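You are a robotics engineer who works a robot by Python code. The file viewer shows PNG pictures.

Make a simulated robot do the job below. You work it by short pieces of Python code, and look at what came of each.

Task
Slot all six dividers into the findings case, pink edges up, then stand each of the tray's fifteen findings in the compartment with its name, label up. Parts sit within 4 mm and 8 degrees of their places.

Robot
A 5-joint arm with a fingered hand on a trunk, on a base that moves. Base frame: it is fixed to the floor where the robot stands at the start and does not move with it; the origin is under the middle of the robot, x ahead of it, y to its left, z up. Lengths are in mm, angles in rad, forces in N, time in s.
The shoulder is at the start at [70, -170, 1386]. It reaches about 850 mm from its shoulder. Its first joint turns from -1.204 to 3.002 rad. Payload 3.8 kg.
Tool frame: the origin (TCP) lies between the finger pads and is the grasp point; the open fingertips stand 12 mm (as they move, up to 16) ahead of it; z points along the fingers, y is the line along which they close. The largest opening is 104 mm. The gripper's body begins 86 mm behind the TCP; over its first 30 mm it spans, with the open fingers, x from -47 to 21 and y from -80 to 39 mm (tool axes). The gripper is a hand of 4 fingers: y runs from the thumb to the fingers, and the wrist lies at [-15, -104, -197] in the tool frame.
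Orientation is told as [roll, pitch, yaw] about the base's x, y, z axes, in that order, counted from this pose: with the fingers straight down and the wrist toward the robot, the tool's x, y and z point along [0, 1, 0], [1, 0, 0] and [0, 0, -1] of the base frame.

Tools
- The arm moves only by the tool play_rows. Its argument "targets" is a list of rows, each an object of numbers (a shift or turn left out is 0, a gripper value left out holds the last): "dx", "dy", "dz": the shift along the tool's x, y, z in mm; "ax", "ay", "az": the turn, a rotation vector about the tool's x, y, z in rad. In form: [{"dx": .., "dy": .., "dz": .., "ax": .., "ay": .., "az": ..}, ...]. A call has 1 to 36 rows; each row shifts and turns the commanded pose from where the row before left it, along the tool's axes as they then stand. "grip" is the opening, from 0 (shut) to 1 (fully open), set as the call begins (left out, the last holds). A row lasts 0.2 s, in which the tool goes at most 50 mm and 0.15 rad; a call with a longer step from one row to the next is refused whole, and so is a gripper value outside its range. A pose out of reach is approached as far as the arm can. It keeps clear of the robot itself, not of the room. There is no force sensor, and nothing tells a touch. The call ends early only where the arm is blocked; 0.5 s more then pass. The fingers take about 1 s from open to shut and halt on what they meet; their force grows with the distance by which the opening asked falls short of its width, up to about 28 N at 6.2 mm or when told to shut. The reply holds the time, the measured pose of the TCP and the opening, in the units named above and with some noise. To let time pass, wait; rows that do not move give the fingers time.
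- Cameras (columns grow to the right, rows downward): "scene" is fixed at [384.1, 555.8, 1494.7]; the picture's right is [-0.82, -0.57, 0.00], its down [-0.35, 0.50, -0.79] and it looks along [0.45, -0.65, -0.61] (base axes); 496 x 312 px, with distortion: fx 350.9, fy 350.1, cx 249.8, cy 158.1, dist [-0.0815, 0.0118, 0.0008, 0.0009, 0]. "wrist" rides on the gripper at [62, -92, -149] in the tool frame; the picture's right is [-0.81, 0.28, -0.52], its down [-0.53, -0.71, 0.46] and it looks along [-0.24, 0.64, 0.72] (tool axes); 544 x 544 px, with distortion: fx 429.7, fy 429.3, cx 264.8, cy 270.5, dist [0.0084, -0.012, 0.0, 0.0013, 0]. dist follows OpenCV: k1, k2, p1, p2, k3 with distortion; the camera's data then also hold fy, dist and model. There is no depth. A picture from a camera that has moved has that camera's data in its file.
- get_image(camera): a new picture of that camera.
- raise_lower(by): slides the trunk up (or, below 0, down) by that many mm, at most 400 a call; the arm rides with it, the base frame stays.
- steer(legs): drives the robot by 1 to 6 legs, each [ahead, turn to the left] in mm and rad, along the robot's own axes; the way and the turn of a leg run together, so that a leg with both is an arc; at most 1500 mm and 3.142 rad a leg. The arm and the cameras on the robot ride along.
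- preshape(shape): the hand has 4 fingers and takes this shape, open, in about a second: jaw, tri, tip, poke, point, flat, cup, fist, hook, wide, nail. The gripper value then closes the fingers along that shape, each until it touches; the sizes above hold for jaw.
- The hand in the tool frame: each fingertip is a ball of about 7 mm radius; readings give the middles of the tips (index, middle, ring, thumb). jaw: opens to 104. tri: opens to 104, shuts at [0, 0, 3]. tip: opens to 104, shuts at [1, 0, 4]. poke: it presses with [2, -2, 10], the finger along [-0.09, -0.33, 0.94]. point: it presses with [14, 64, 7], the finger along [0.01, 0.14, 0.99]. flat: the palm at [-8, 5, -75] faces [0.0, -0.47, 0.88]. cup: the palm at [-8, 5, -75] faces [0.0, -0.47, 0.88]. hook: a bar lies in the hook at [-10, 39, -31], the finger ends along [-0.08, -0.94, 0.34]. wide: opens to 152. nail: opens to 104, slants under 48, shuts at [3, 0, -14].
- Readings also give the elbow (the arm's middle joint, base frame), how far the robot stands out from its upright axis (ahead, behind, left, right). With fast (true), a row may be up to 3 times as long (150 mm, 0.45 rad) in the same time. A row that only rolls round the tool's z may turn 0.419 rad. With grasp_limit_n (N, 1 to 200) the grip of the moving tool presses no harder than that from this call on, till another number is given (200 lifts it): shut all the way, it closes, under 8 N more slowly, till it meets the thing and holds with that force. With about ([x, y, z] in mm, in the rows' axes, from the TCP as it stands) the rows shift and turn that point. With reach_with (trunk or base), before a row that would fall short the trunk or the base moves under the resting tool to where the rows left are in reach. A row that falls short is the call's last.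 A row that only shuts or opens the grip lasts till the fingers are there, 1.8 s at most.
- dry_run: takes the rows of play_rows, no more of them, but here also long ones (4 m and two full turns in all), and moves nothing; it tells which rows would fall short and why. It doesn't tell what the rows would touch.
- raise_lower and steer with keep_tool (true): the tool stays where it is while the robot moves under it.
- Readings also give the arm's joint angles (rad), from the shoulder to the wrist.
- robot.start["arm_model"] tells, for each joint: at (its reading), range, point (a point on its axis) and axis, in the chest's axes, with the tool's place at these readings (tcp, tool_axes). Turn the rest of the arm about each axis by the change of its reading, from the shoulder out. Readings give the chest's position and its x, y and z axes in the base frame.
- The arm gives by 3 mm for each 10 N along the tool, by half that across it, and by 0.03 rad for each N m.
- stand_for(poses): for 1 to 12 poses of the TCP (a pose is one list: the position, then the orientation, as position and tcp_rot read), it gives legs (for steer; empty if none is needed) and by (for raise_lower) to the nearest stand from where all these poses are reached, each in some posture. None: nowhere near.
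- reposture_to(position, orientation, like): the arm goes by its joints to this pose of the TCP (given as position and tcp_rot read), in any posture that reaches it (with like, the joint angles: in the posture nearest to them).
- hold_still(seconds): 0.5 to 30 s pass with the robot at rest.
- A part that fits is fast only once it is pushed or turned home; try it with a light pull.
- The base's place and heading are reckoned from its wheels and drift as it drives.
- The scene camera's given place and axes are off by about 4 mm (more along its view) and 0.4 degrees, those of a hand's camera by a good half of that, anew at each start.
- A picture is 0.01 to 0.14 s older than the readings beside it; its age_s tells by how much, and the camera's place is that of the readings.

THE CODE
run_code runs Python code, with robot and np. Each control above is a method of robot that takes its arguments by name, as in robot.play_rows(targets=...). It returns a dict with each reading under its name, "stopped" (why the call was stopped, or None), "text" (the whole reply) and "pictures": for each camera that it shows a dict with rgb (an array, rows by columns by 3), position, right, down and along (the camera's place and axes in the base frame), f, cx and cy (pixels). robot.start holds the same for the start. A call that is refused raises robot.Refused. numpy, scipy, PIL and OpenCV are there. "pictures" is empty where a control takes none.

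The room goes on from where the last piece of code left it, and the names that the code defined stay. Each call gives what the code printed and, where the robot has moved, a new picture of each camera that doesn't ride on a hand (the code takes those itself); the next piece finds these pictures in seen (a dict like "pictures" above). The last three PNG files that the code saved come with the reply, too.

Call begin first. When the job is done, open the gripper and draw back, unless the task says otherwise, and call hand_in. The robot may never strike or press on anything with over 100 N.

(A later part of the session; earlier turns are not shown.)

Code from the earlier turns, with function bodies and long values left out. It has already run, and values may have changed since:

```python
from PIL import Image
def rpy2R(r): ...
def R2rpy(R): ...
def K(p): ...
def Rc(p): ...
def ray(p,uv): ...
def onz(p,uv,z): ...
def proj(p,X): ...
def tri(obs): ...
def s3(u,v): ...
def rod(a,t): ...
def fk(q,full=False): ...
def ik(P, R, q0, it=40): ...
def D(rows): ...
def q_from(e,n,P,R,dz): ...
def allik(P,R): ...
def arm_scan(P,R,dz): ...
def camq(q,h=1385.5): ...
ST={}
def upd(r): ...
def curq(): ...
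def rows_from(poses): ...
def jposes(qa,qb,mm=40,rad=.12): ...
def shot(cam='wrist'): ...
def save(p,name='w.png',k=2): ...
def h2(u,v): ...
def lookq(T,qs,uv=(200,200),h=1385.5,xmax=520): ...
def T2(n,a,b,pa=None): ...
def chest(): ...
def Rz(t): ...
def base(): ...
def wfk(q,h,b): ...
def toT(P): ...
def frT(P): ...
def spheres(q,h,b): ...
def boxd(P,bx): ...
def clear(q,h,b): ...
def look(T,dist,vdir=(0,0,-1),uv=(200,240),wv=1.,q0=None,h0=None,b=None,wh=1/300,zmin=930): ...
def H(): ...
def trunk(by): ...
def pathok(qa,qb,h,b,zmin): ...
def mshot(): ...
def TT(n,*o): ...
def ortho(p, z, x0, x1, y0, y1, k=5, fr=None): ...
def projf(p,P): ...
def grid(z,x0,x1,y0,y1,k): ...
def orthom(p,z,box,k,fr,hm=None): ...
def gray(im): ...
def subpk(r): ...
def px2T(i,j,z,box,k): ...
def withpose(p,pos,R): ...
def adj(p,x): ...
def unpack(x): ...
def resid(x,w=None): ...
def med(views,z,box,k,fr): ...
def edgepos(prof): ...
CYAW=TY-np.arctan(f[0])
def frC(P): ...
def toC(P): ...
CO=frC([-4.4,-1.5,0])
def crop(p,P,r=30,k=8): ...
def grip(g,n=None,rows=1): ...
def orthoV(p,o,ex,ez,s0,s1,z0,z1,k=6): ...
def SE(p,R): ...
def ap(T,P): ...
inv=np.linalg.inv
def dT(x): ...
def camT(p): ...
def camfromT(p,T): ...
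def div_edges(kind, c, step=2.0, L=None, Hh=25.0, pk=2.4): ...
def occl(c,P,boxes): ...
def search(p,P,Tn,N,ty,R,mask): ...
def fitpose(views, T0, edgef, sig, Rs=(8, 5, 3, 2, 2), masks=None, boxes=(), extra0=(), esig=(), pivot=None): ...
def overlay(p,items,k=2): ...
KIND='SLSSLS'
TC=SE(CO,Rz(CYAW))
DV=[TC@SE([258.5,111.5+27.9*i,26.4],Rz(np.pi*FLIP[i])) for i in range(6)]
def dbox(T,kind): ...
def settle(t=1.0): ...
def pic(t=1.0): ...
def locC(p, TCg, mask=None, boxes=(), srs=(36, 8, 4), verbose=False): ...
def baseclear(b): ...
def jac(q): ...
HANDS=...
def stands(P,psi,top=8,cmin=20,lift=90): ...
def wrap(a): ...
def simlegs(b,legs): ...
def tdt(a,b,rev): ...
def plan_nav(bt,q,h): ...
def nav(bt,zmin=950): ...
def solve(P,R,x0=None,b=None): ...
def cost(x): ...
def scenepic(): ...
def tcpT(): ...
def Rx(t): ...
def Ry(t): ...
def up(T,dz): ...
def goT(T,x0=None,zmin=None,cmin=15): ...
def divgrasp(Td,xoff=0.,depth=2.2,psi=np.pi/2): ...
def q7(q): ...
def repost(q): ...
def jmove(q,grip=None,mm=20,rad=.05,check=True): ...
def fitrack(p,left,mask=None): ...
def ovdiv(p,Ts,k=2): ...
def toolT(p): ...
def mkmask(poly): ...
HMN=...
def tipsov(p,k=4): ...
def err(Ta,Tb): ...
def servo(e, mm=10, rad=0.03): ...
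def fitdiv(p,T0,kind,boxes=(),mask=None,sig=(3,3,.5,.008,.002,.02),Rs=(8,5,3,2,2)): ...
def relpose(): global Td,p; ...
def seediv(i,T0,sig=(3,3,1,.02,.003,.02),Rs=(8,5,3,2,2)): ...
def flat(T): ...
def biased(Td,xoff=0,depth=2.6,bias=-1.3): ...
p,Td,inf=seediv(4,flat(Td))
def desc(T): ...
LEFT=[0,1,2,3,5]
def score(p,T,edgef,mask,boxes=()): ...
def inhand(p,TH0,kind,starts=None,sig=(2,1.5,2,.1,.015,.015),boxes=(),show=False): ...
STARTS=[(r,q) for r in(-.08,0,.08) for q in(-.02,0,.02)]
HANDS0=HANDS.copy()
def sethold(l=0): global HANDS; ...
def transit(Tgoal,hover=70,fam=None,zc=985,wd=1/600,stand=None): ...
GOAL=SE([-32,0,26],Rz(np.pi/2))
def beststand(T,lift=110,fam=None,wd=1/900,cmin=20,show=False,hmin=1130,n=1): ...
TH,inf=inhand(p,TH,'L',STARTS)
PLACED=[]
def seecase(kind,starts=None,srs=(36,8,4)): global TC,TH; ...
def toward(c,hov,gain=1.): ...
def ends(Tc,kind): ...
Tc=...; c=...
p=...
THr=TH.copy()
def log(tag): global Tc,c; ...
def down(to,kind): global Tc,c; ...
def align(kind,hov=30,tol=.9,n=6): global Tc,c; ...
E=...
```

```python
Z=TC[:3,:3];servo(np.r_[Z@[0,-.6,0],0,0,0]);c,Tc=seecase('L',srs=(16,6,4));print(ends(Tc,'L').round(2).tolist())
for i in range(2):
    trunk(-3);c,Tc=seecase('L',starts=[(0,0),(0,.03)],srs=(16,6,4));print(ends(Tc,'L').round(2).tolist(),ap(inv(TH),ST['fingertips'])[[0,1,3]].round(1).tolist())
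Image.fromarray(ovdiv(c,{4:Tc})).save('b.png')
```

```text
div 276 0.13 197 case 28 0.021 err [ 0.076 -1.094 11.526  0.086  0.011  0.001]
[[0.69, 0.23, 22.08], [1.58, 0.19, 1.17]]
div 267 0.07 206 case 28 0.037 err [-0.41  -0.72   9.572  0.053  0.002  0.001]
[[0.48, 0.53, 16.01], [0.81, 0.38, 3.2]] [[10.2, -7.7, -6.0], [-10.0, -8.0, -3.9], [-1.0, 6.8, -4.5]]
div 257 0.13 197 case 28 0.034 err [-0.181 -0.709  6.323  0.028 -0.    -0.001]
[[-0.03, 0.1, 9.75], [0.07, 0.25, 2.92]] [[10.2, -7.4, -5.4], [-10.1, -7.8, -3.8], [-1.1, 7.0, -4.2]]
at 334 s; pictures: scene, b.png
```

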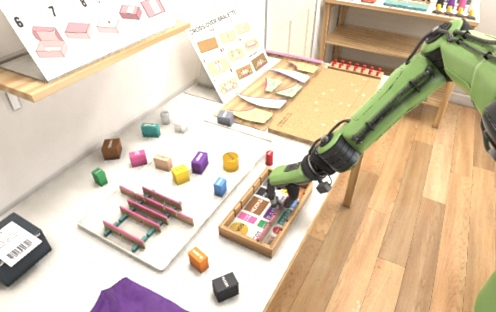

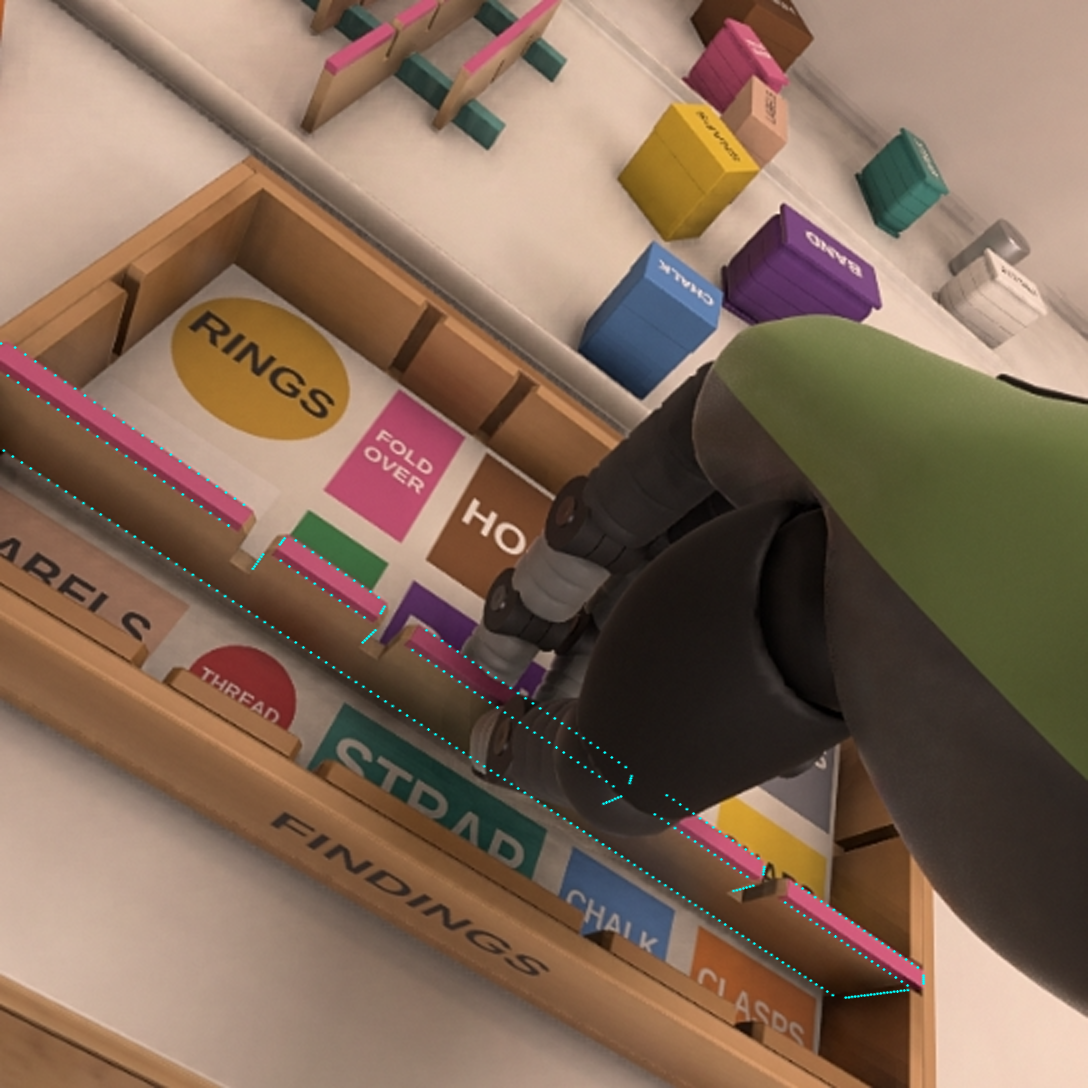

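```python
for i in range(2):
    trunk(-3.3);c,Tc=seecase('L',starts=[(0,0),(0,.03)],srs=(16,6,4));print(ends(Tc,'L').round(2).tolist(),ap(inv(TH),ST['fingertips'])[[0,1,3]].round(1).tolist())
grip(.11,rows=3);trunk(45);sethold(0)
def checkplaced(items,mask=None,srs=(16,6,4)):
    global TC
    p=pic();c,ci=locC(p,TC,HMN if mask is None else mask,[dbox(G,k) for G,k in items]+[b for b in PLACED],srs);TC=ci['TC'];out=[]
    for n,(G,k) in enumerate(items):
        T,inf=fitdiv(c,G,k,[dbox(G2,k2) for j,(G2,k2) in enumerate(items) if j!=n]+WALLS,mask=mask,sig=(1,1,3,.03,.02,.005),Rs=(6,4,3,2,2));out.append(T)
        a=122 if k=='L' else 65
        print(k,G[:3,3],inf['n'],round(inf['med'],2),(ap(inv(G)@T,[[a,0,0],[-a,0,0]])-[[a,0,0],[-a,0,0]]).round(1).tolist())
    im=overlay(c,[(ap(T,div_edges(k,ap(inv(T),c['position']))[0]),(0,255,255)) for T,(G,k) in zip(out,items)]);Image.fromarray(im).save('b.png');return c
I3=np.eye(3)
WALLS=[(SE([66.5*sx,0,10],I3),[4.5,128,16]) for sx in(1,-1)]+[(SE([0,123.5*sy,10],I3),[71,4.5,16]) for sy in(1,-1)]
DONE=[(GOAL,'L')]
c=checkplaced(DONE)
```

```text
div 267 0.13 190 case 25 0.03 err [-0.253 -0.636  3.728  0.014  0.075  0.006]
[[-0.3, 2.86, 5.49], [-0.28, 1.52, 2.12]] [[8.7, -7.8, -4.7], [-9.4, -6.2, -2.4], [-1.2, 6.7, -4.8]]
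div 264 0.05 219 case 28 0.035 err [-0.64  -0.574  0.773 -0.001 -0.023 -0.001]
[[-0.59, -0.04, 0.7], [-0.59, 0.12, 0.86]] [[10.5, -6.7, -5.6], [-9.1, -6.5, -3.8], [-1.0, 6.7, -4.8]]
L [-32.   0.  26.] 321 0.05 [[-0.6, -0.2, 0.6], [-0.6, -0.1, 0.7]]
at 341 s; pictures: scene, b.png
```

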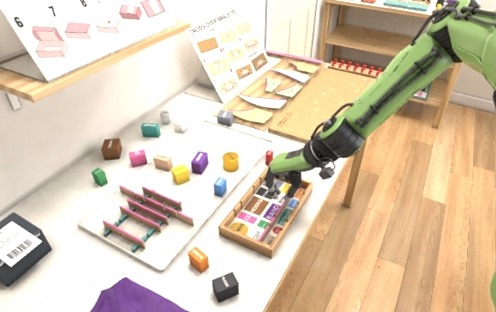

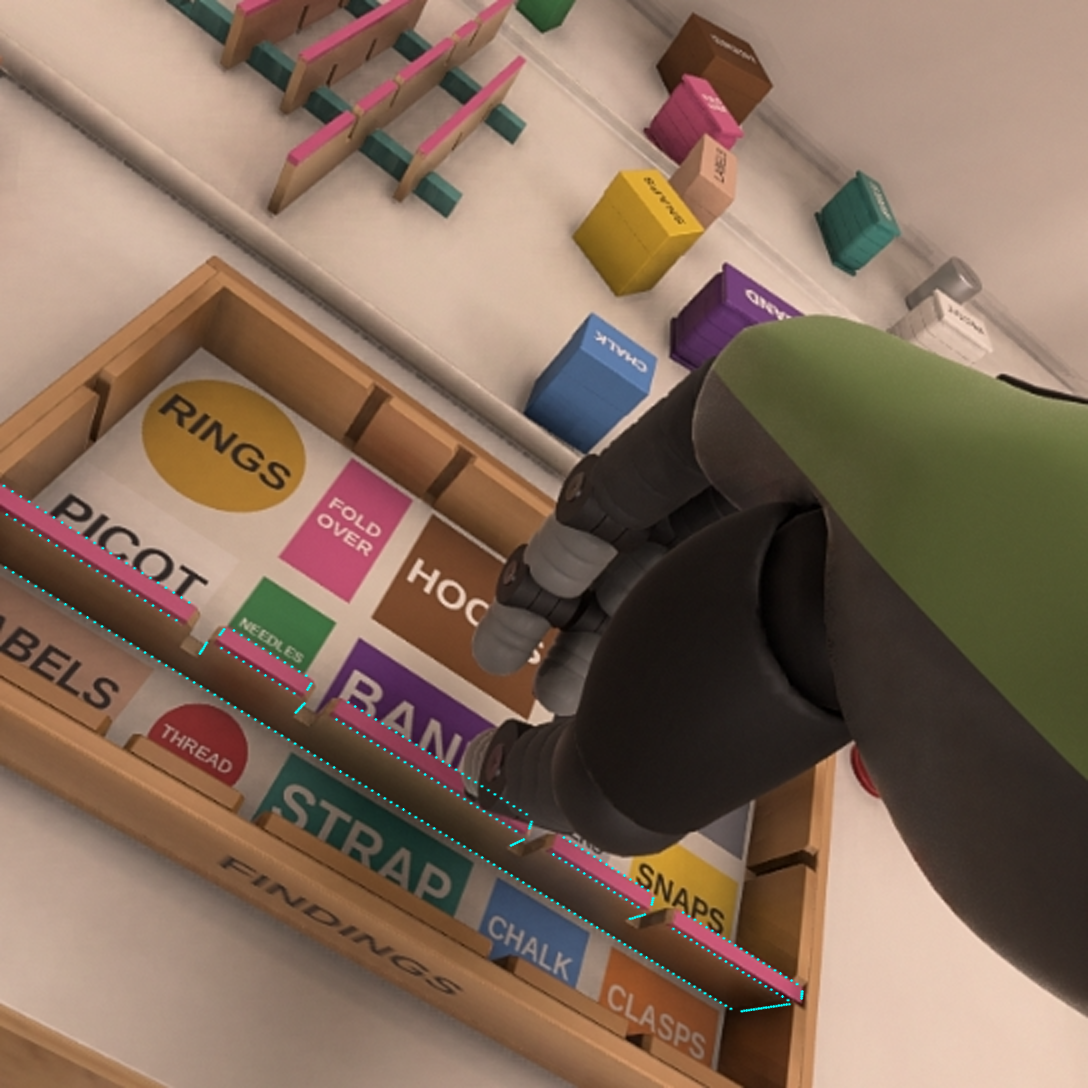

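```python
TC0=SE(CO,Rz(CYAW));DVC=[inv(TC0)@T for T in DV]
PLACED=[dbox(G,k) for G,k in DONE]
def approachdiv(i,xoff=0,depth=2.4,bias=-1.0):
    global p,Td,GR
    GR=lambda T:biased(T,xoff,depth,bias)
    Td=TC@DVC[i];grip(.095)
    transit(GR(Td),hover=65,fam='out')
    p=pic();res=[]
    for dy in(-8,0,8):
        T0=SE([0,dy,0],I3)@Td
        bx=[dbox(SE(T0[:3,3]+Rz(CYAW)[:,1]*27.9*(j-i),Rz(CYAW)),KIND[j]) for j in LEFT if j!=i]
        T,inf=fitdiv(p,T0,KIND[i],bx,sig=(5,4,.7,.01,.002,.02),Rs=(12,8,5,3,2,2));res.append((score(p,T,lambda c:div_edges(KIND[i],c),HMN,bx),T))
    print([(round(a),(T[:3,3]-Td[:3,3]).round(1).tolist()) for a,T in res]);Td=max(res,key=lambda t:t[0])[1]
    for hov in(30,13,13):
        e=err(up(GR(Td),hov),toolT(p))
        if np.abs(e[:2]).max()<.4 and abs(e[2])<2 and np.abs(e[3:]).max()<.007:break
        servo(e);p,Td,inf=seediv(i,flat(Td));print(inf['n'],round(inf['med'],2),err(GR(Td),toolT(p)))
    Image.fromarray(ovdiv(p,{i:Td})).save('a.png')
approachdiv(1)
```

```text
stand [350.699 230.941   0.611] [  -0.821    2.026    1.539    0.714    1.214 1156.607] (450, -400, 60) [  0.29  94.36 189.47]
nav [[0.0, -0.61], [188.38, 0.0], [0.0, 0.79]] err [-2.099  0.859  0.004]
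[(300, [1.0, -3.4, 1.1]), (300, [1.0, -3.4, 1.1]), (26, [2.9, 11.2, 0.1])]
290 0.03 [  0.459  -0.422 -29.556   0.      0.      0.008]
271 0.03 [ -0.175   0.12  -13.004   0.001   0.     -0.001]
at 361 s; pictures: scene, a.png
```

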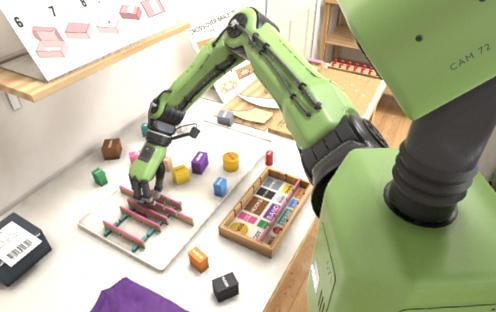

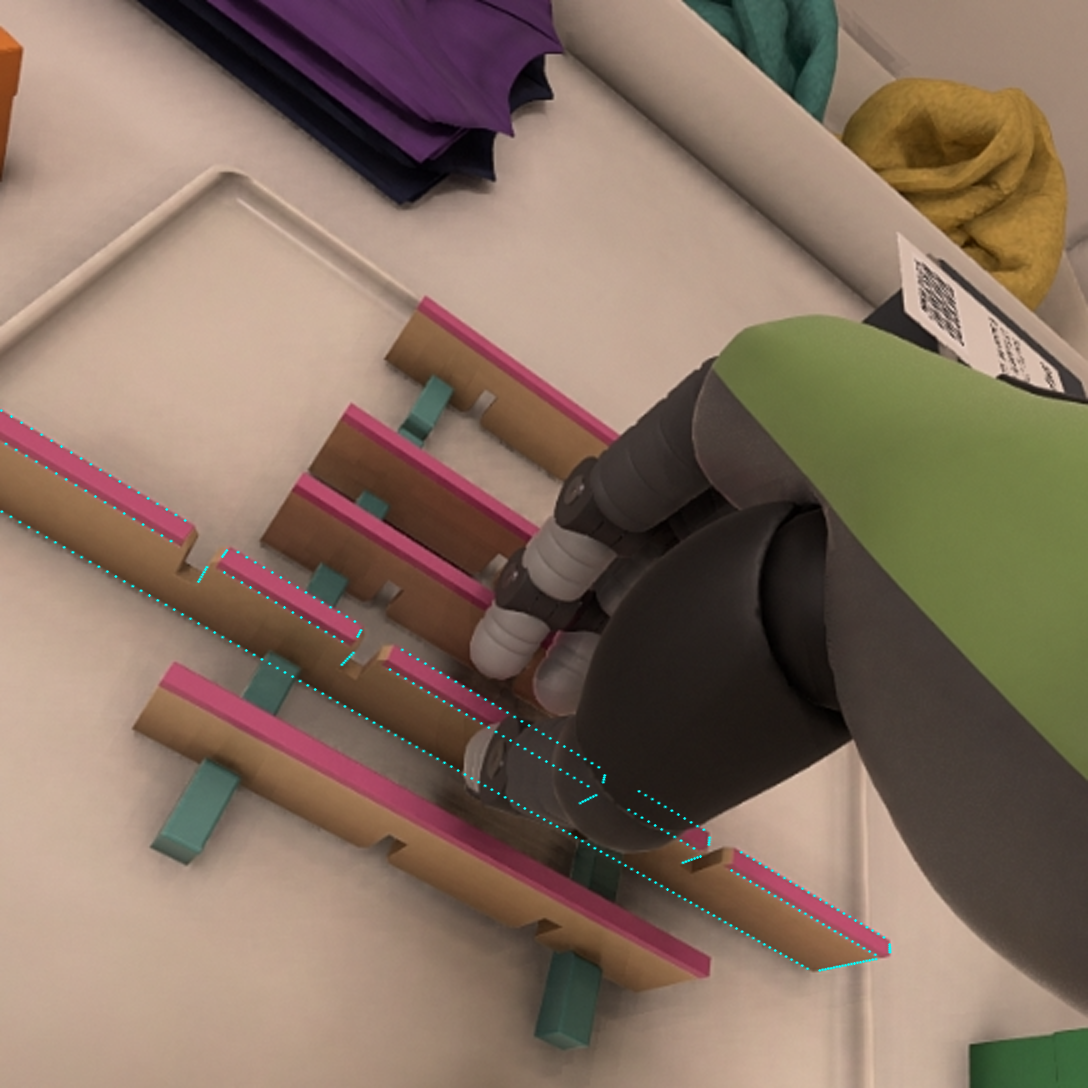

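```python
def takediv(i,N=8):
    global p,Td,TH,LEFT
    e=err(GR(Td),toolT(p));trunk(e[2]);p,Td,inf=seediv(i,flat(Td));print(err(GR(Td),toolT(p)),ap(inv(Td)@toolT(p),ST['fingertips'])[[0,1,3]].round(1).tolist())
    TH0=inv(toolT(p))@flat(Td)
    grip(0,n=N);settle(.5);trunk(6);trunk(44);p=pic(.5)
    TH,inf=inhand(p,TH0,KIND[i],STARTS);print(ST['opening'],inf['n'],round(inf['sc']),desc(toolT(p)@TH),ap(inv(TH),ST['fingertips'])[[0,1,3]].round(1).tolist())
    LEFT=[j for j in LEFT if j!=i];sethold(122 if KIND[i]=='L' else 80)
    Image.fromarray(ovdiv(p,{i:toolT(p)@TH})).save('a.png')
takediv(1)
GOAL=SE([8,-.3,26.6],Rz(np.pi/2))
st=beststand(TC@GOAL@inv(TH),fam='out',show=True);print(plan_nav(st[0],st[1][:5],st[1][5]+135))
```

```text
[-0.439  0.004 -1.968 -0.002  0.003 -0.001] [[-8.2, 10.6, -3.7], [9.4, 11.0, -3.4], [0.3, -13.9, -3.7]]
0.3 269 247 [949.719 157.513 904.941   0.04    0.006   0.092] [[-8.5, 6.5, -6.9], [9.7, 7.7, -6.5], [0.5, -6.7, -6.2]]
stand [ 373.953 -319.244    1.394] [  -0.94     2.345    1.847    0.726    0.737 1177.296] (375, -275, 105) [  0.2   92.47 124.13]
[[-260.0, 0.0], [0.0, -1.3572088899035215], [360.05686145922084, 0.0], [0.0, 2.13753666961074], [-160.0, 0.0]]
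at 367 s; pictures: scene, a.png
```

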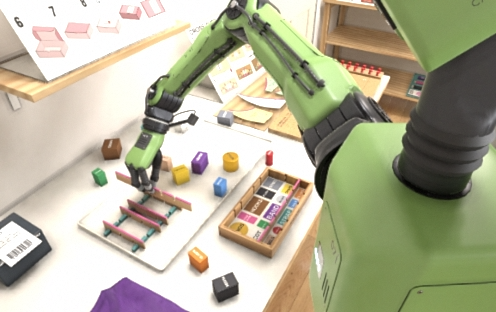

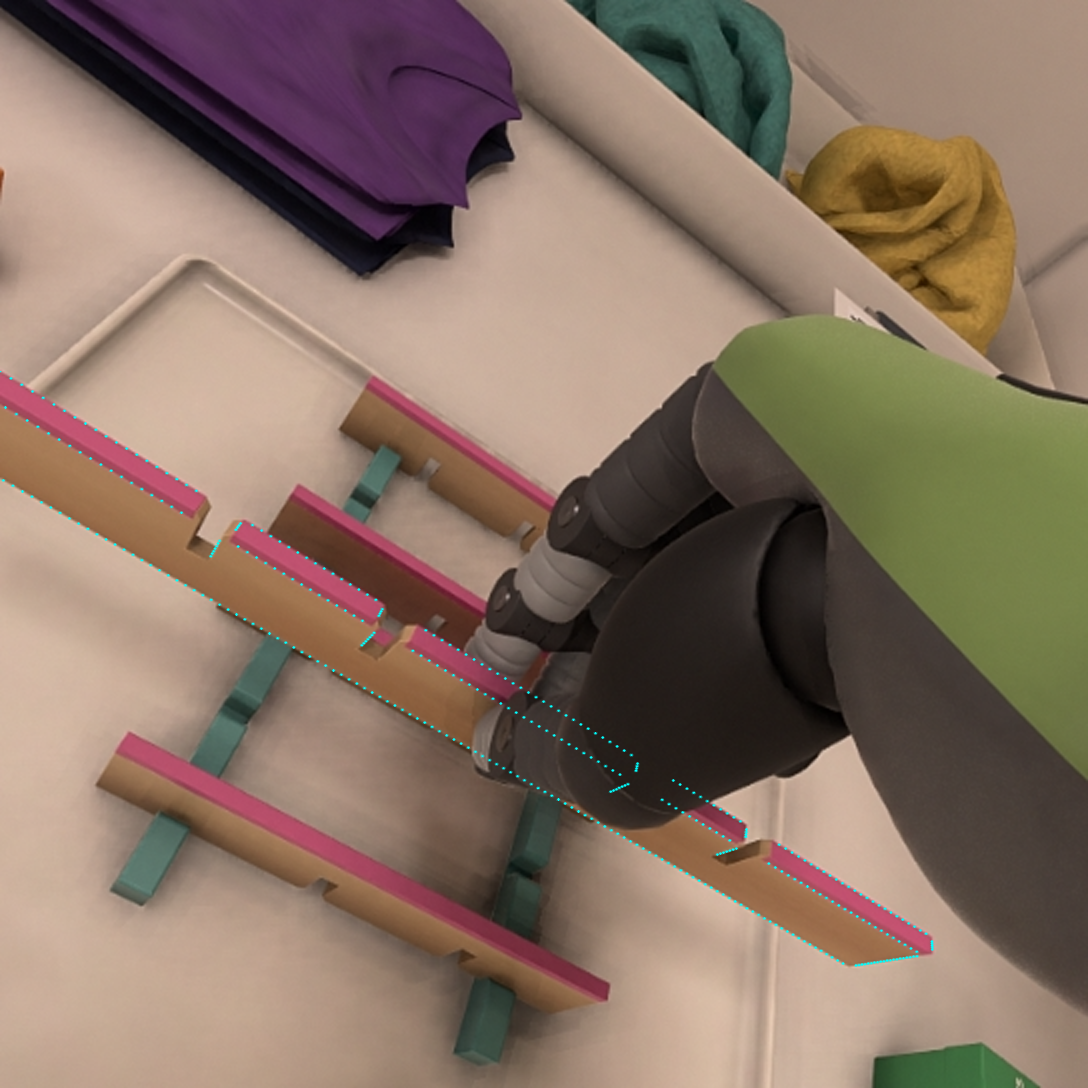

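```python
transit(TC@GOAL@inv(TH),hover=60,stand=st)
c,Tc=seecase('L',starts=[(0,-.03),(0,0),(0,.03)])
Image.fromarray(ovdiv(c,{1:Tc})).save('b.png')
toward(c,42);c,Tc=seecase('L',srs=(16,6,4));print(ends(Tc,'L'))
Image.fromarray(ovdiv(c,{1:Tc})).save('b.png')
```

```text
nav [[-260.0, 0.0], [0.0, -1.35], [360.2, 0.0], [0.0, 2.14], [-160.0, 0.0]] err [5.347 8.544 0.004]
div 269 0.15 201 case 51 0.039 err [-3.551 -7.924 60.172 -0.033  0.004 -0.026]
div 274 0.19 206 case 41 0.036 err [-0.121  0.321 41.521 -0.003 -0.01  -0.01 ]
[[ 0.234 -1.418 41.161]
 [ 0.248  1.138 41.883]]
at 390 s; pictures: scene, b.png
```

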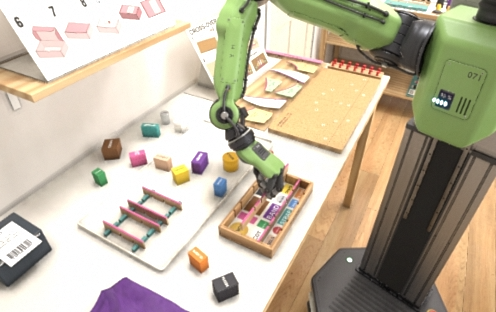

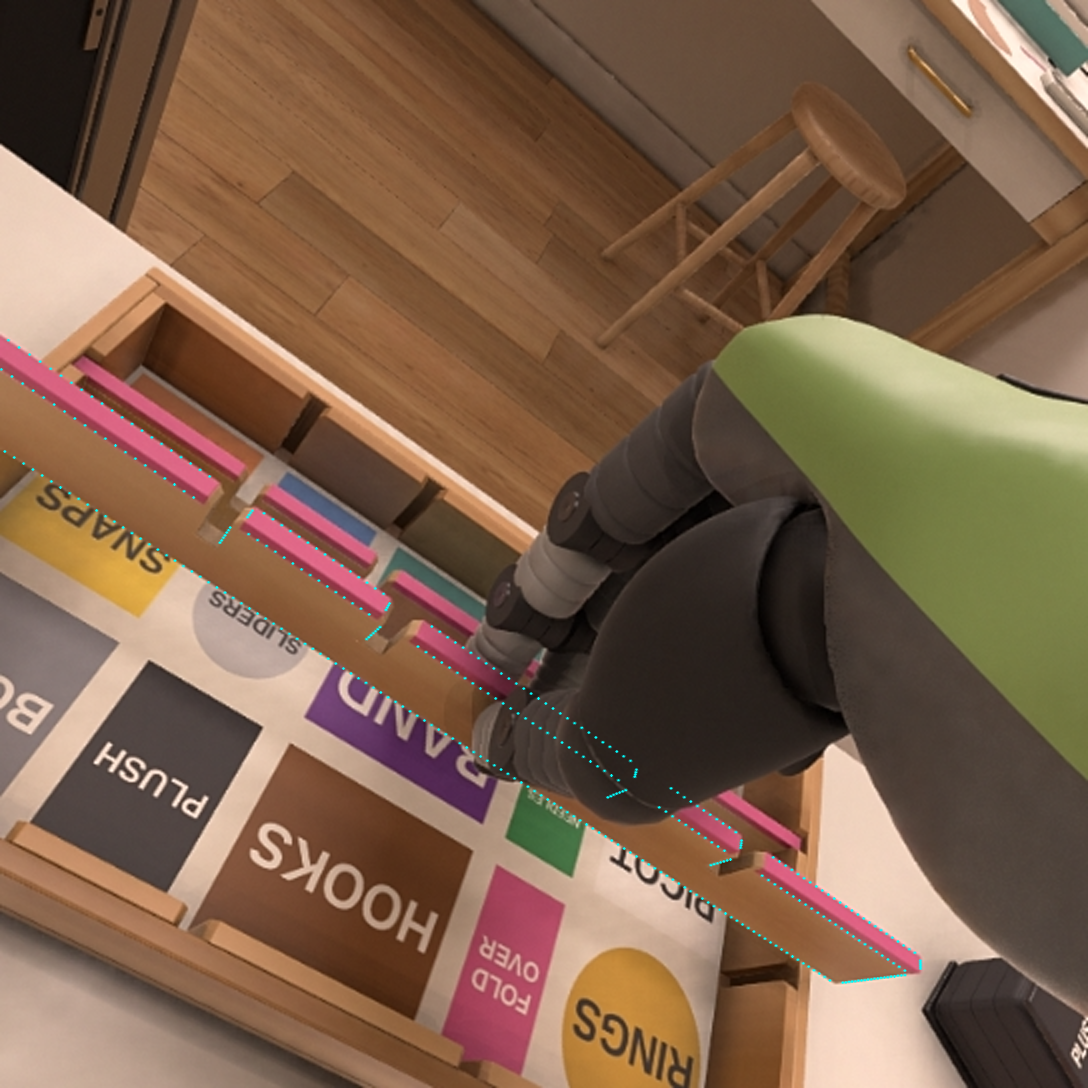

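```python
def insert(kind,last=.3):
    global c,Tc
    if not align(kind):print('not aligned');return False
    for z in(22,17,12,7,3.5,last):
        if z<last:continue
        trunk(z-err(Tc,GOAL)[2]);c,Tc=seecase(kind,starts=[(0,0),(0,-.025),(0,.025)],srs=(16,6,4));E=ends(Tc,kind);print('   ',z,E.round(2).tolist())
        if (z<20 and E[:,2].max()>24) or abs(E[:,2].mean()-z)>2.5 or np.abs(E[:,1]).max()>3.5:print('stuck?');return False
    return True
ok=insert('L');print(ok)
Image.fromarray(ovdiv(c,{1:Tc})).save('b.png')
```

```text
div 276 0.13 211 case 42 0.048 err [-0.262 -0.877 30.121  0.001 -0.004 -0.003]
    [[-0.85, -0.16, 30.26], [-0.85, 0.5, 29.99]]
div 276 0.09 222 case 39 0.045 err [ 0.281  1.038 29.988  0.001 -0.003 -0.003]
    [[1.06, -0.71, 30.1], [1.06, -0.04, 29.88]]
div 271 0.11 205 case 40 0.051 err [ 0.132 -0.562 29.959 -0.003  0.005  0.006]
    [[-0.64, 0.74, 29.59], [-0.64, -0.75, 30.33]]
div 276 0.13 208 case 41 0.048 err [-0.539  0.369 29.668  0.002 -0.002 -0.003]
    [[0.41, 0.13, 29.88], [0.41, 0.87, 29.46]]
div 274 0.11 224 case 39 0.046 err [ 0.132  0.031 22.252  0.003 -0.006 -0.002]
    22 [[0.1, -0.54, 22.56], [0.1, -0.01, 21.95]]
div 276 0.13 215 case 38 0.039 err [-0.431 -0.097 16.95   0.001 -0.017  0.001]
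    17 [[-0.07, 0.15, 17.08], [-0.07, -0.19, 16.83]]
div 267 0.15 204 case 37 0.042 err [-0.11  -0.038 12.209 -0.002 -0.008  0.002]
    12 [[-0.08, 0.14, 12.01], [-0.08, -0.35, 12.41]]
div 264 0.2 191 case 34 0.036 err [ 0.057  0.075  7.272 -0.001 -0.008  0.001]
    7 [[0.04, -0.1, 7.09], [0.04, -0.44, 7.46]]
div 260 0.11 185 case 34 0.034 err [ 0.328  0.078  3.238  0.024  0.003 -0.002]
    3.5 [[0.67, -0.52, 6.2], [0.74, 0.01, 0.29]]
div 255 0.05 210 case 34 0.037 err [ 0.335 -0.191  0.471  0.002  0.    -0.002]
    0.3 [[-0.14, -0.57, 0.71], [-0.14, -0.08, 0.23]]
True
at 408 s; pictures: scene, b.png
```

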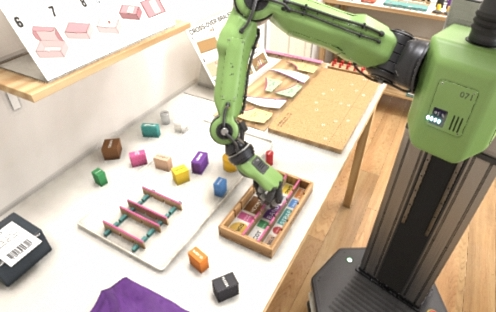

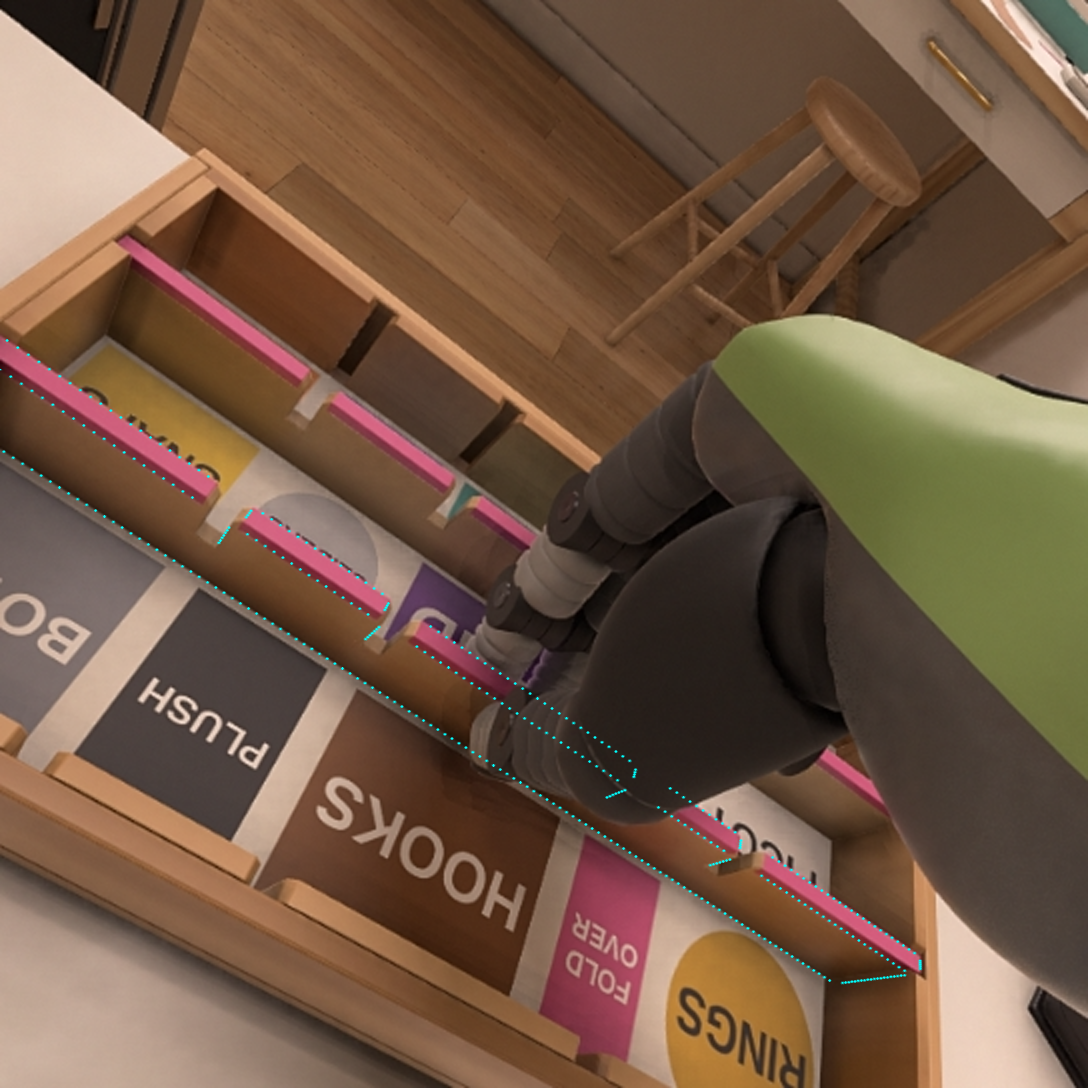

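```python
trunk(-1);grip(.11,rows=3);trunk(50);sethold(0)
DONE=[(SE([-32,0,26.6],Rz(np.pi/2)),'L'),(SE([8,0,26.6],Rz(np.pi/2)),'L')];PLACED=[dbox(G,k) for G,k in DONE]
c=checkplaced(DONE)
```

```text
L [-32.    0.   26.6] 216 0.03 [[-0.8, -0.6, 0.0], [-0.8, -0.8, 0.3]]
L [ 8.   0.  26.6] 324 0.05 [[0.4, 0.2, 0.1], [0.4, 0.1, 0.2]]
at 413 s; pictures: scene, b.png
```

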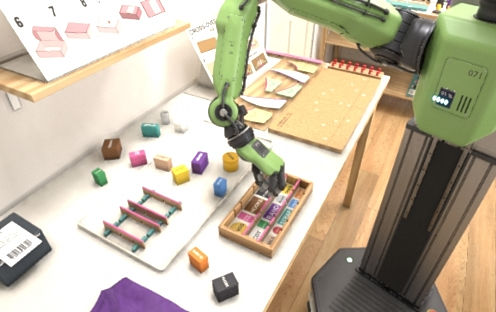

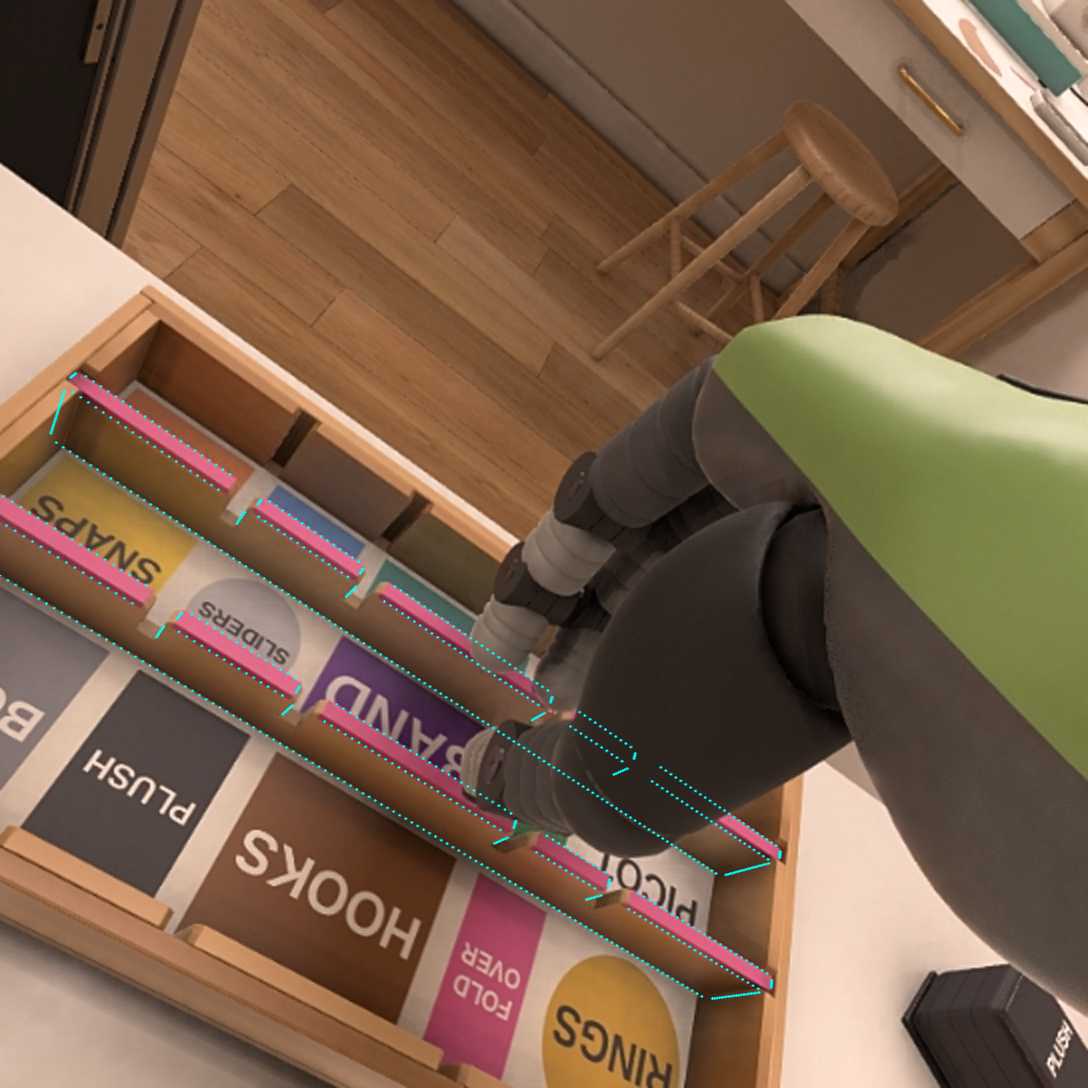

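```python
def toward(c,hov,gain=None):
    e=err(up(GOAL,hov)@inv(TH),toolT(c));Z=TC[:3,:3]
    g=np.ones(6)
    if np.abs(e[:2]).max()<2.5:g[:2]=.65
    e=e*g
    return servo(np.r_[Z@e[:3],Z@e[3:]])
approachdiv(5,xoff=-12,depth=3.2,bias=0)
takediv(5)
```

```text
stand [378.248  41.802   1.141] [  -0.817    1.884    1.752    0.17     1.491 1202.978] (450, -400, 30) [  0.29 113.52 108.77]
nav [[0.0, 0.17], [349.3, 0.0], [0.0, -0.43]] err [-1.648 -4.402  0.003]
[(208, [-1.4, -2.6, 1.2]), (208, [-1.4, -2.6, 1.2]), (31, [2.6, 9.9, 0.1])]
161 0.03 [  0.37   -0.684 -30.22   -0.002  -0.002  -0.   ]
133 0.04 [ -0.067   0.151 -13.705  -0.003   0.      0.001]
[ 0.469 -0.119  0.832 -0.001 -0.001  0.001] [[-21.9, 12.5, -7.4], [-3.9, 12.3, -7.4], [-13.1, -12.3, -8.3]]
1.3 129 112 [940.14  282.222 906.411  -0.004   0.039   0.094] [[-21.8, 7.3, -8.7], [-3.7, 7.7, -8.3], [-12.7, -7.6, -8.0]]
at 436 s; pictures: scene, a.png
```

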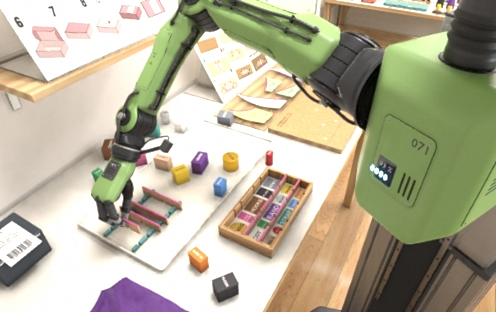

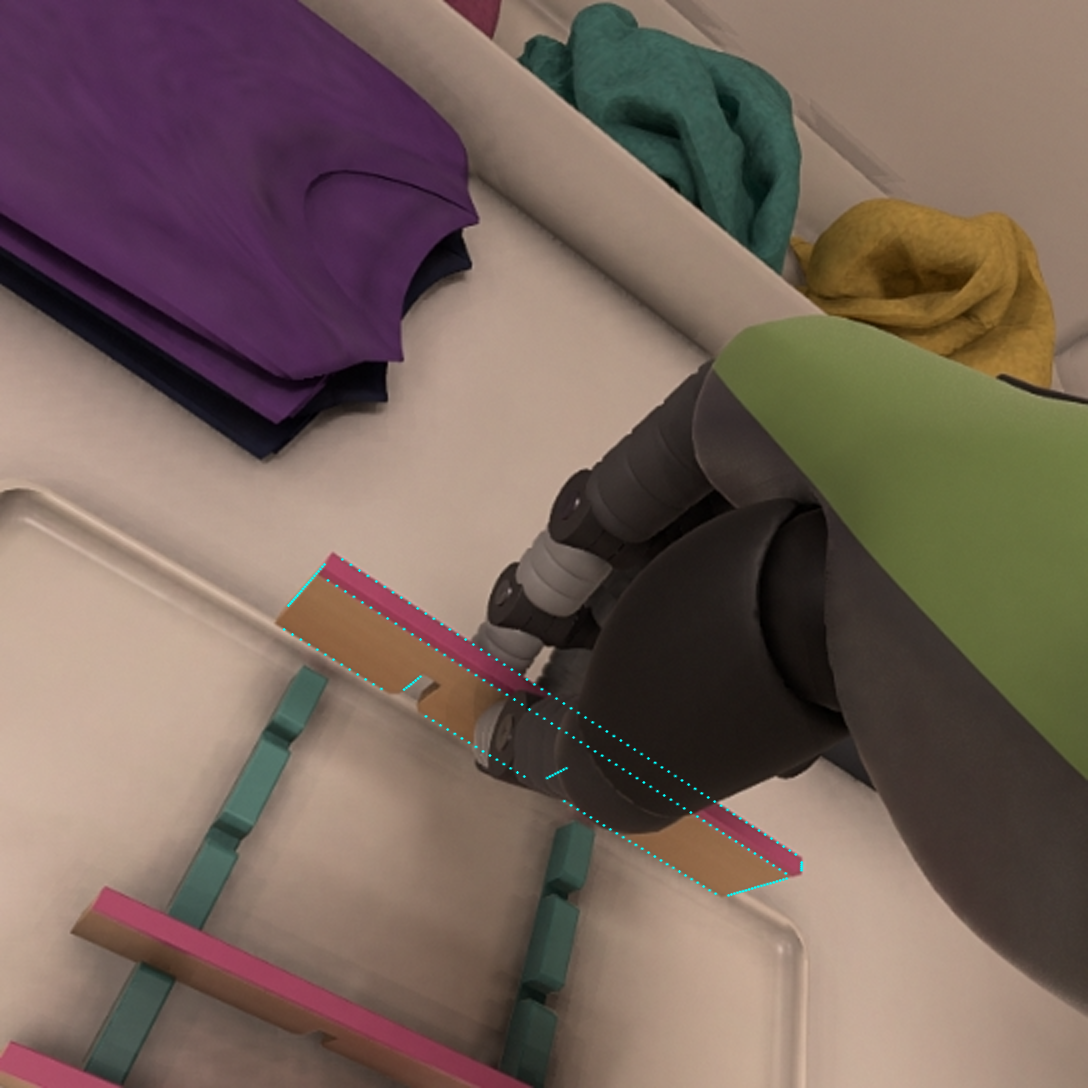

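```python
GOAL=SE([-.1,65-.1,26.6],I3)
transit(TC@GOAL@inv(TH),hover=60,fam='out')
c,Tc=seecase('S',starts=[(0,-.03),(0,0),(0,.03)])
toward(c,42);c,Tc=seecase('S',srs=(16,6,4));print(ends(Tc,'S'))
print(align('S'))
Image.fromarray(ovdiv(c,{5:Tc})).save('b.png')
```

```text
Traceback (most recent call last):
  File "code66", line 3, in <module>
    transit(TC@GOAL@inv(TH),hover=60,fam='out')
    ~~~~~~~^^^^^^^^^^^^^^^^^^^^^^^^^^^^^^^^^^^^
  File "code46", line 7, in transit
    bs,xg=stand or beststand(Tgoal,fam=fam,show=True,lift=hover+45,wd=wd)
                   ~~~~~~~~~^^^^^^^^^^^^^^^^^^^^^^^^^^^^^^^^^^^^^^^^^^^^^
  File "code50", line 29, in beststand
    raise RuntimeError('no stand')
RuntimeError: no stand
at 436 s; pictures: none, as the robot has not moved
```

```python
print((TC@GOAL@inv(TH))[2,3]+10-15-822)
def sethold(l=0):
    global HANDS
    HANDS=np.vstack([HANDS0]+([[[l,0,-25,15],[-l,0,-25,15]]] if l else []))
sethold(80)
transit(TC@GOAL@inv(TH),hover=60,fam='out')
c,Tc=seecase('S',starts=[(0,-.03),(0,0),(0,.03)])
toward(c,42);c,Tc=seecase('S',srs=(16,6,4));print(ends(Tc,'S'))
print(align('S'))
Image.fromarray(ovdiv(c,{5:Tc})).save('b.png')
```

```text
22.93234595864226
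stand [273.233 -38.736   0.887] [  -0.872    1.819    2.291   -0.245    1.189 1212.612] (350, -250, 45) [  0.23  91.87 254.09]
nav [[0.0, -0.51], [-127.82, 0.0], [0.0, 0.25]] err [ 1.967  2.336 -0.002]
div 129 0.06 110 case 46 0.053 err [ 0.202 -1.826 59.812  0.019 -0.001 -0.011]
div 130 0.05 108 case 37 0.062 err [-0.069 -0.725 41.679  0.002  0.004  0.002]
[[-0.163 -0.564 41.447]
 [-0.162 -0.774 41.911]]
div 129 0.12 104 case 35 0.055 err [ 0.659 -0.454 30.705 -0.002 -0.009  0.001]
    [[0.9, -0.47, 31.32], [0.91, -0.56, 30.09]]
div 129 0.13 101 case 35 0.06 err [ 0.315 -0.285 29.691  0.002  0.005  0.002]
    [[0.18, -0.08, 29.35], [0.18, -0.39, 30.04]]
True
at 454 s; pictures: scene, b.png
```

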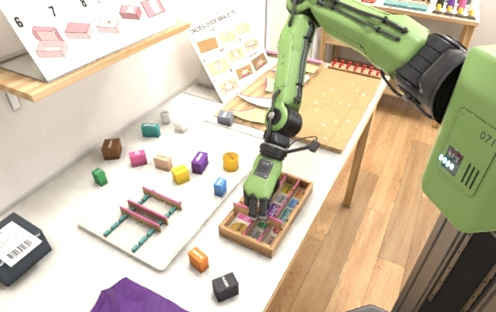

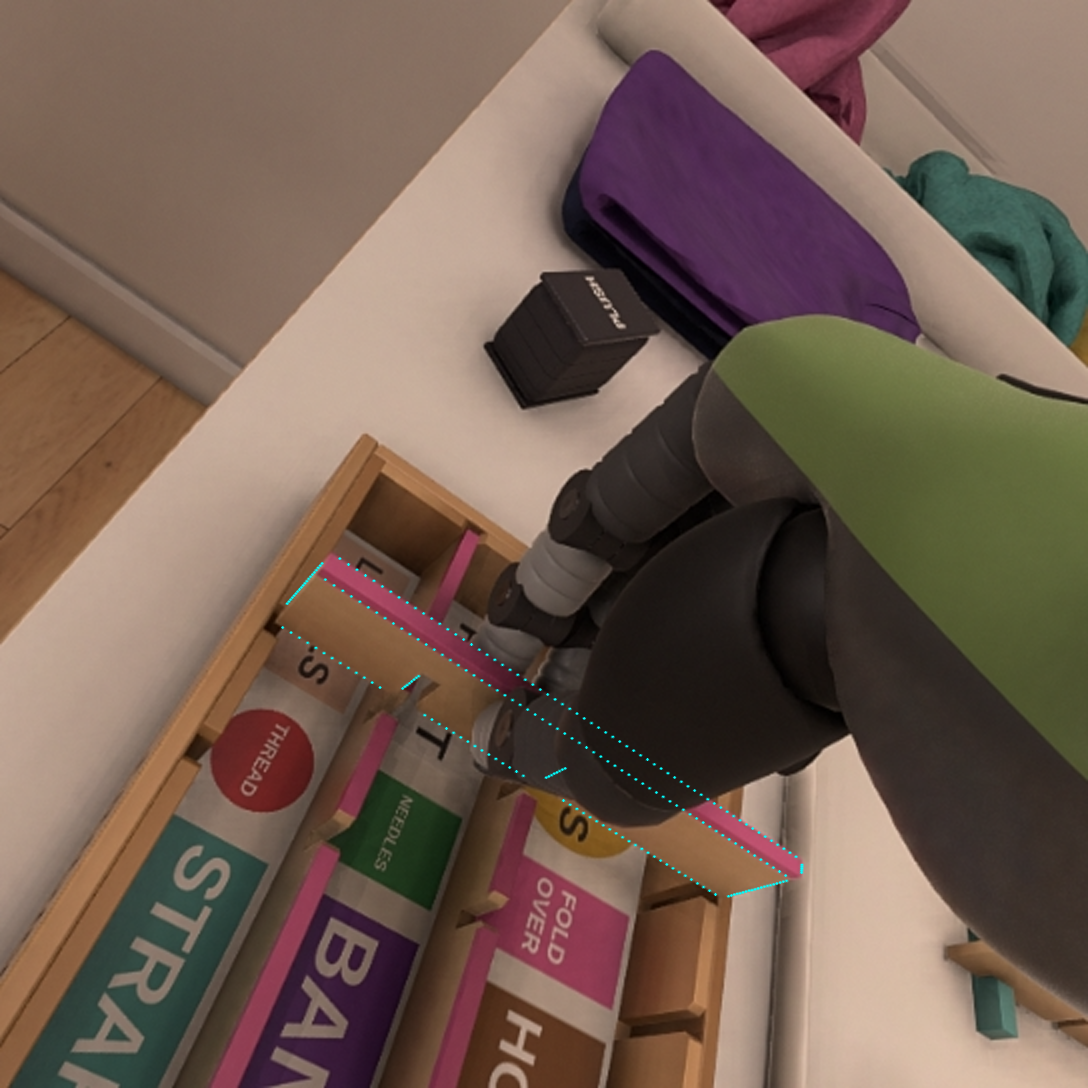

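```python
ok=insert('S');print(ok,ST['fingertips'])
Image.fromarray(ovdiv(c,{5:Tc})).save('b.png')
```

```text
div 127 0.11 99 case 35 0.056 err [ 0.191 -0.447 22.914  0.002 -0.005  0.003]
    22 [[0.32, -0.21, 23.24], [0.32, -0.58, 22.59]]
div 126 0.17 94 case 35 0.068 err [ 0.17  -0.402 16.856  0.008 -0.008  0.002]
    17 [[0.38, -0.1, 17.39], [0.39, -0.3, 16.32]]
div 116 0.2 76 case 33 0.066 err [-1.218 -0.246 11.152  0.006 -0.027 -0.008]
    12 [[-0.53, -0.63, 12.93], [-0.48, 0.42, 9.39]]
div 111 0.2 75 case 31 0.064 err [-1.089 -0.307  6.72   0.008 -0.032 -0.011]
    7 [[-0.29, -0.84, 8.82], [-0.21, 0.65, 4.64]]
div 111 0.21 73 case 28 0.064 err [-0.849  0.158  3.309  0.001 -0.035 -0.011]
    3.5 [[0.02, -0.52, 5.6], [0.11, 0.88, 1.05]]
div 105 0.11 71 case 26 0.071 err [-0.416  1.316 -1.731 -0.004  0.002  0.003]
    0.3 [[-0.47, 1.42, -1.87], [-0.47, 1.01, -1.59]]
True [[8.7, 7.2, 4.0], [-9.6, 7.4, 3.5], [-25.3, -4.9, -65.6], [0.2, -7.4, 3.2]]
at 464 s; pictures: scene, b.png
```

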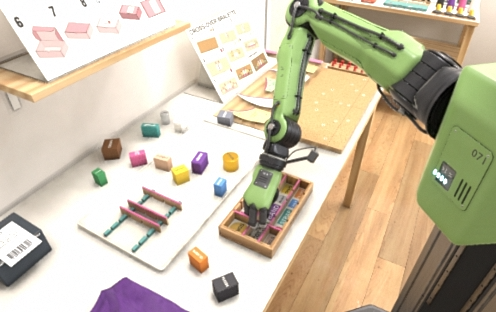

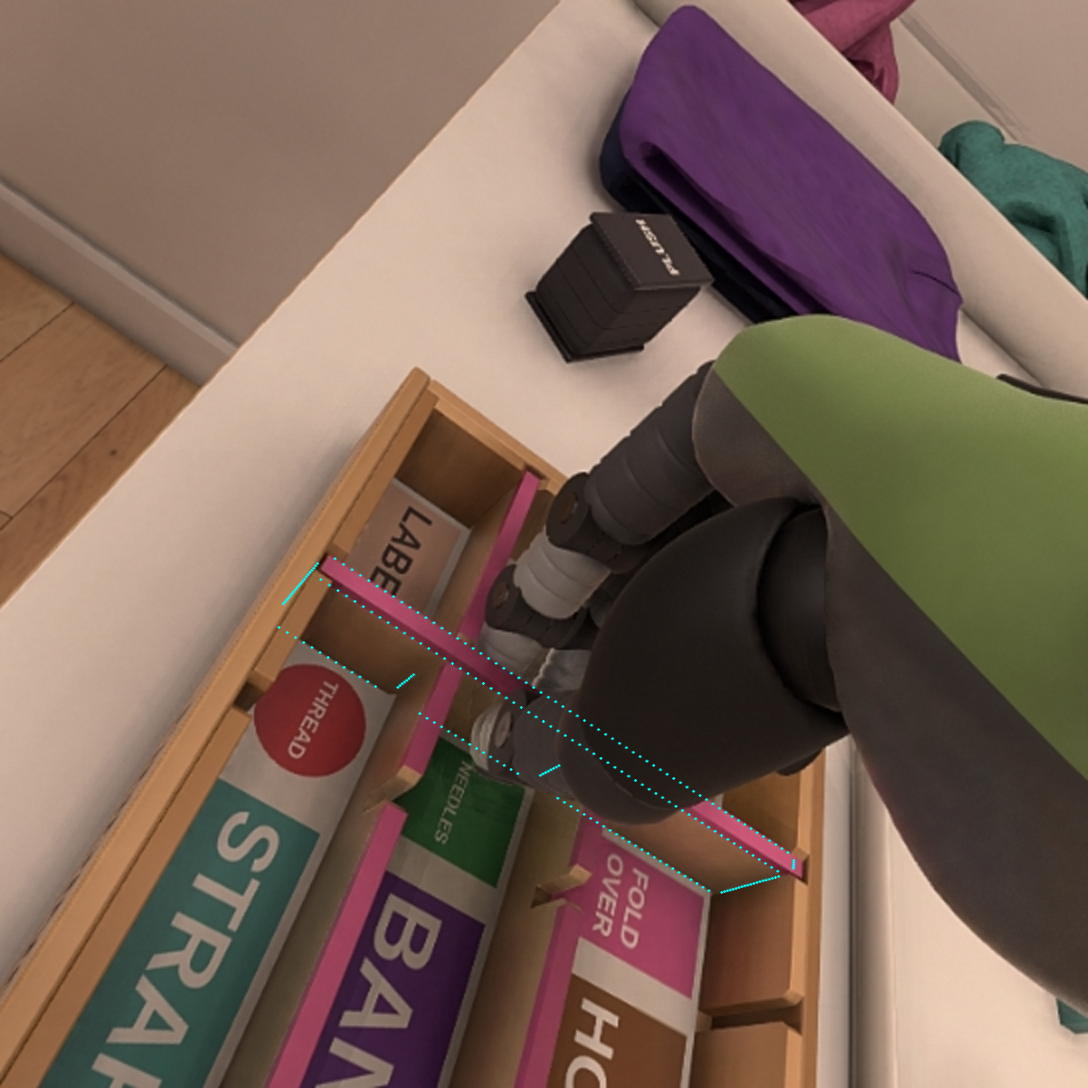

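```python
def finishdiv(Y):
    global PLACED,c
    grip(.10,rows=3);trunk(55);sethold(0)
    DONE.append((SE([0,Y,26.6],I3),'S'));PLACED=[dbox(G,k) for G,k in DONE]
    c=checkplaced(DONE)
finishdiv(65)
def seecase(kind,starts=None,srs=(36,8,4)):
    global TH,TC
    p=pic();Td=inv(TC)@toolT(p)@TH
    bx=[(Td@SE([0,0,-13],np.eye(3)),[124 if kind=='L' else 67,6,17])]+PLACED
    c,ci=locC(p,TC,HMN,bx,srs)
    if c is None: raise RuntimeError(ci)
    TC=ci['TC']
    TH,inf=inhand(c,TH,kind,starts,sig=(1.,1.,1.,.04,.02,.015),boxes=WALLS+PLACED);Tc=toolT(c)@TH
    print('div',inf['n'],round(inf['med'],2),round(inf['sc']),'case',ci['n'],ci['med'],'err',err(Tc,GOAL))
    return c,Tc
```

```text
L [-32.    0.   26.6] 190 0.05 [[0.5, -0.6, -0.9], [0.5, -1.0, -2.2]]
L [ 8.   0.  26.6] 90 0.05 [[-0.3, 0.1, 0.8], [-0.3, 0.4, 0.7]]
S [ 0.  65.  26.6] 163 0.03 [[0.1, 0.1, 0.2], [0.1, 0.0, 0.0]]
at 468 s; pictures: scene, b.png
```

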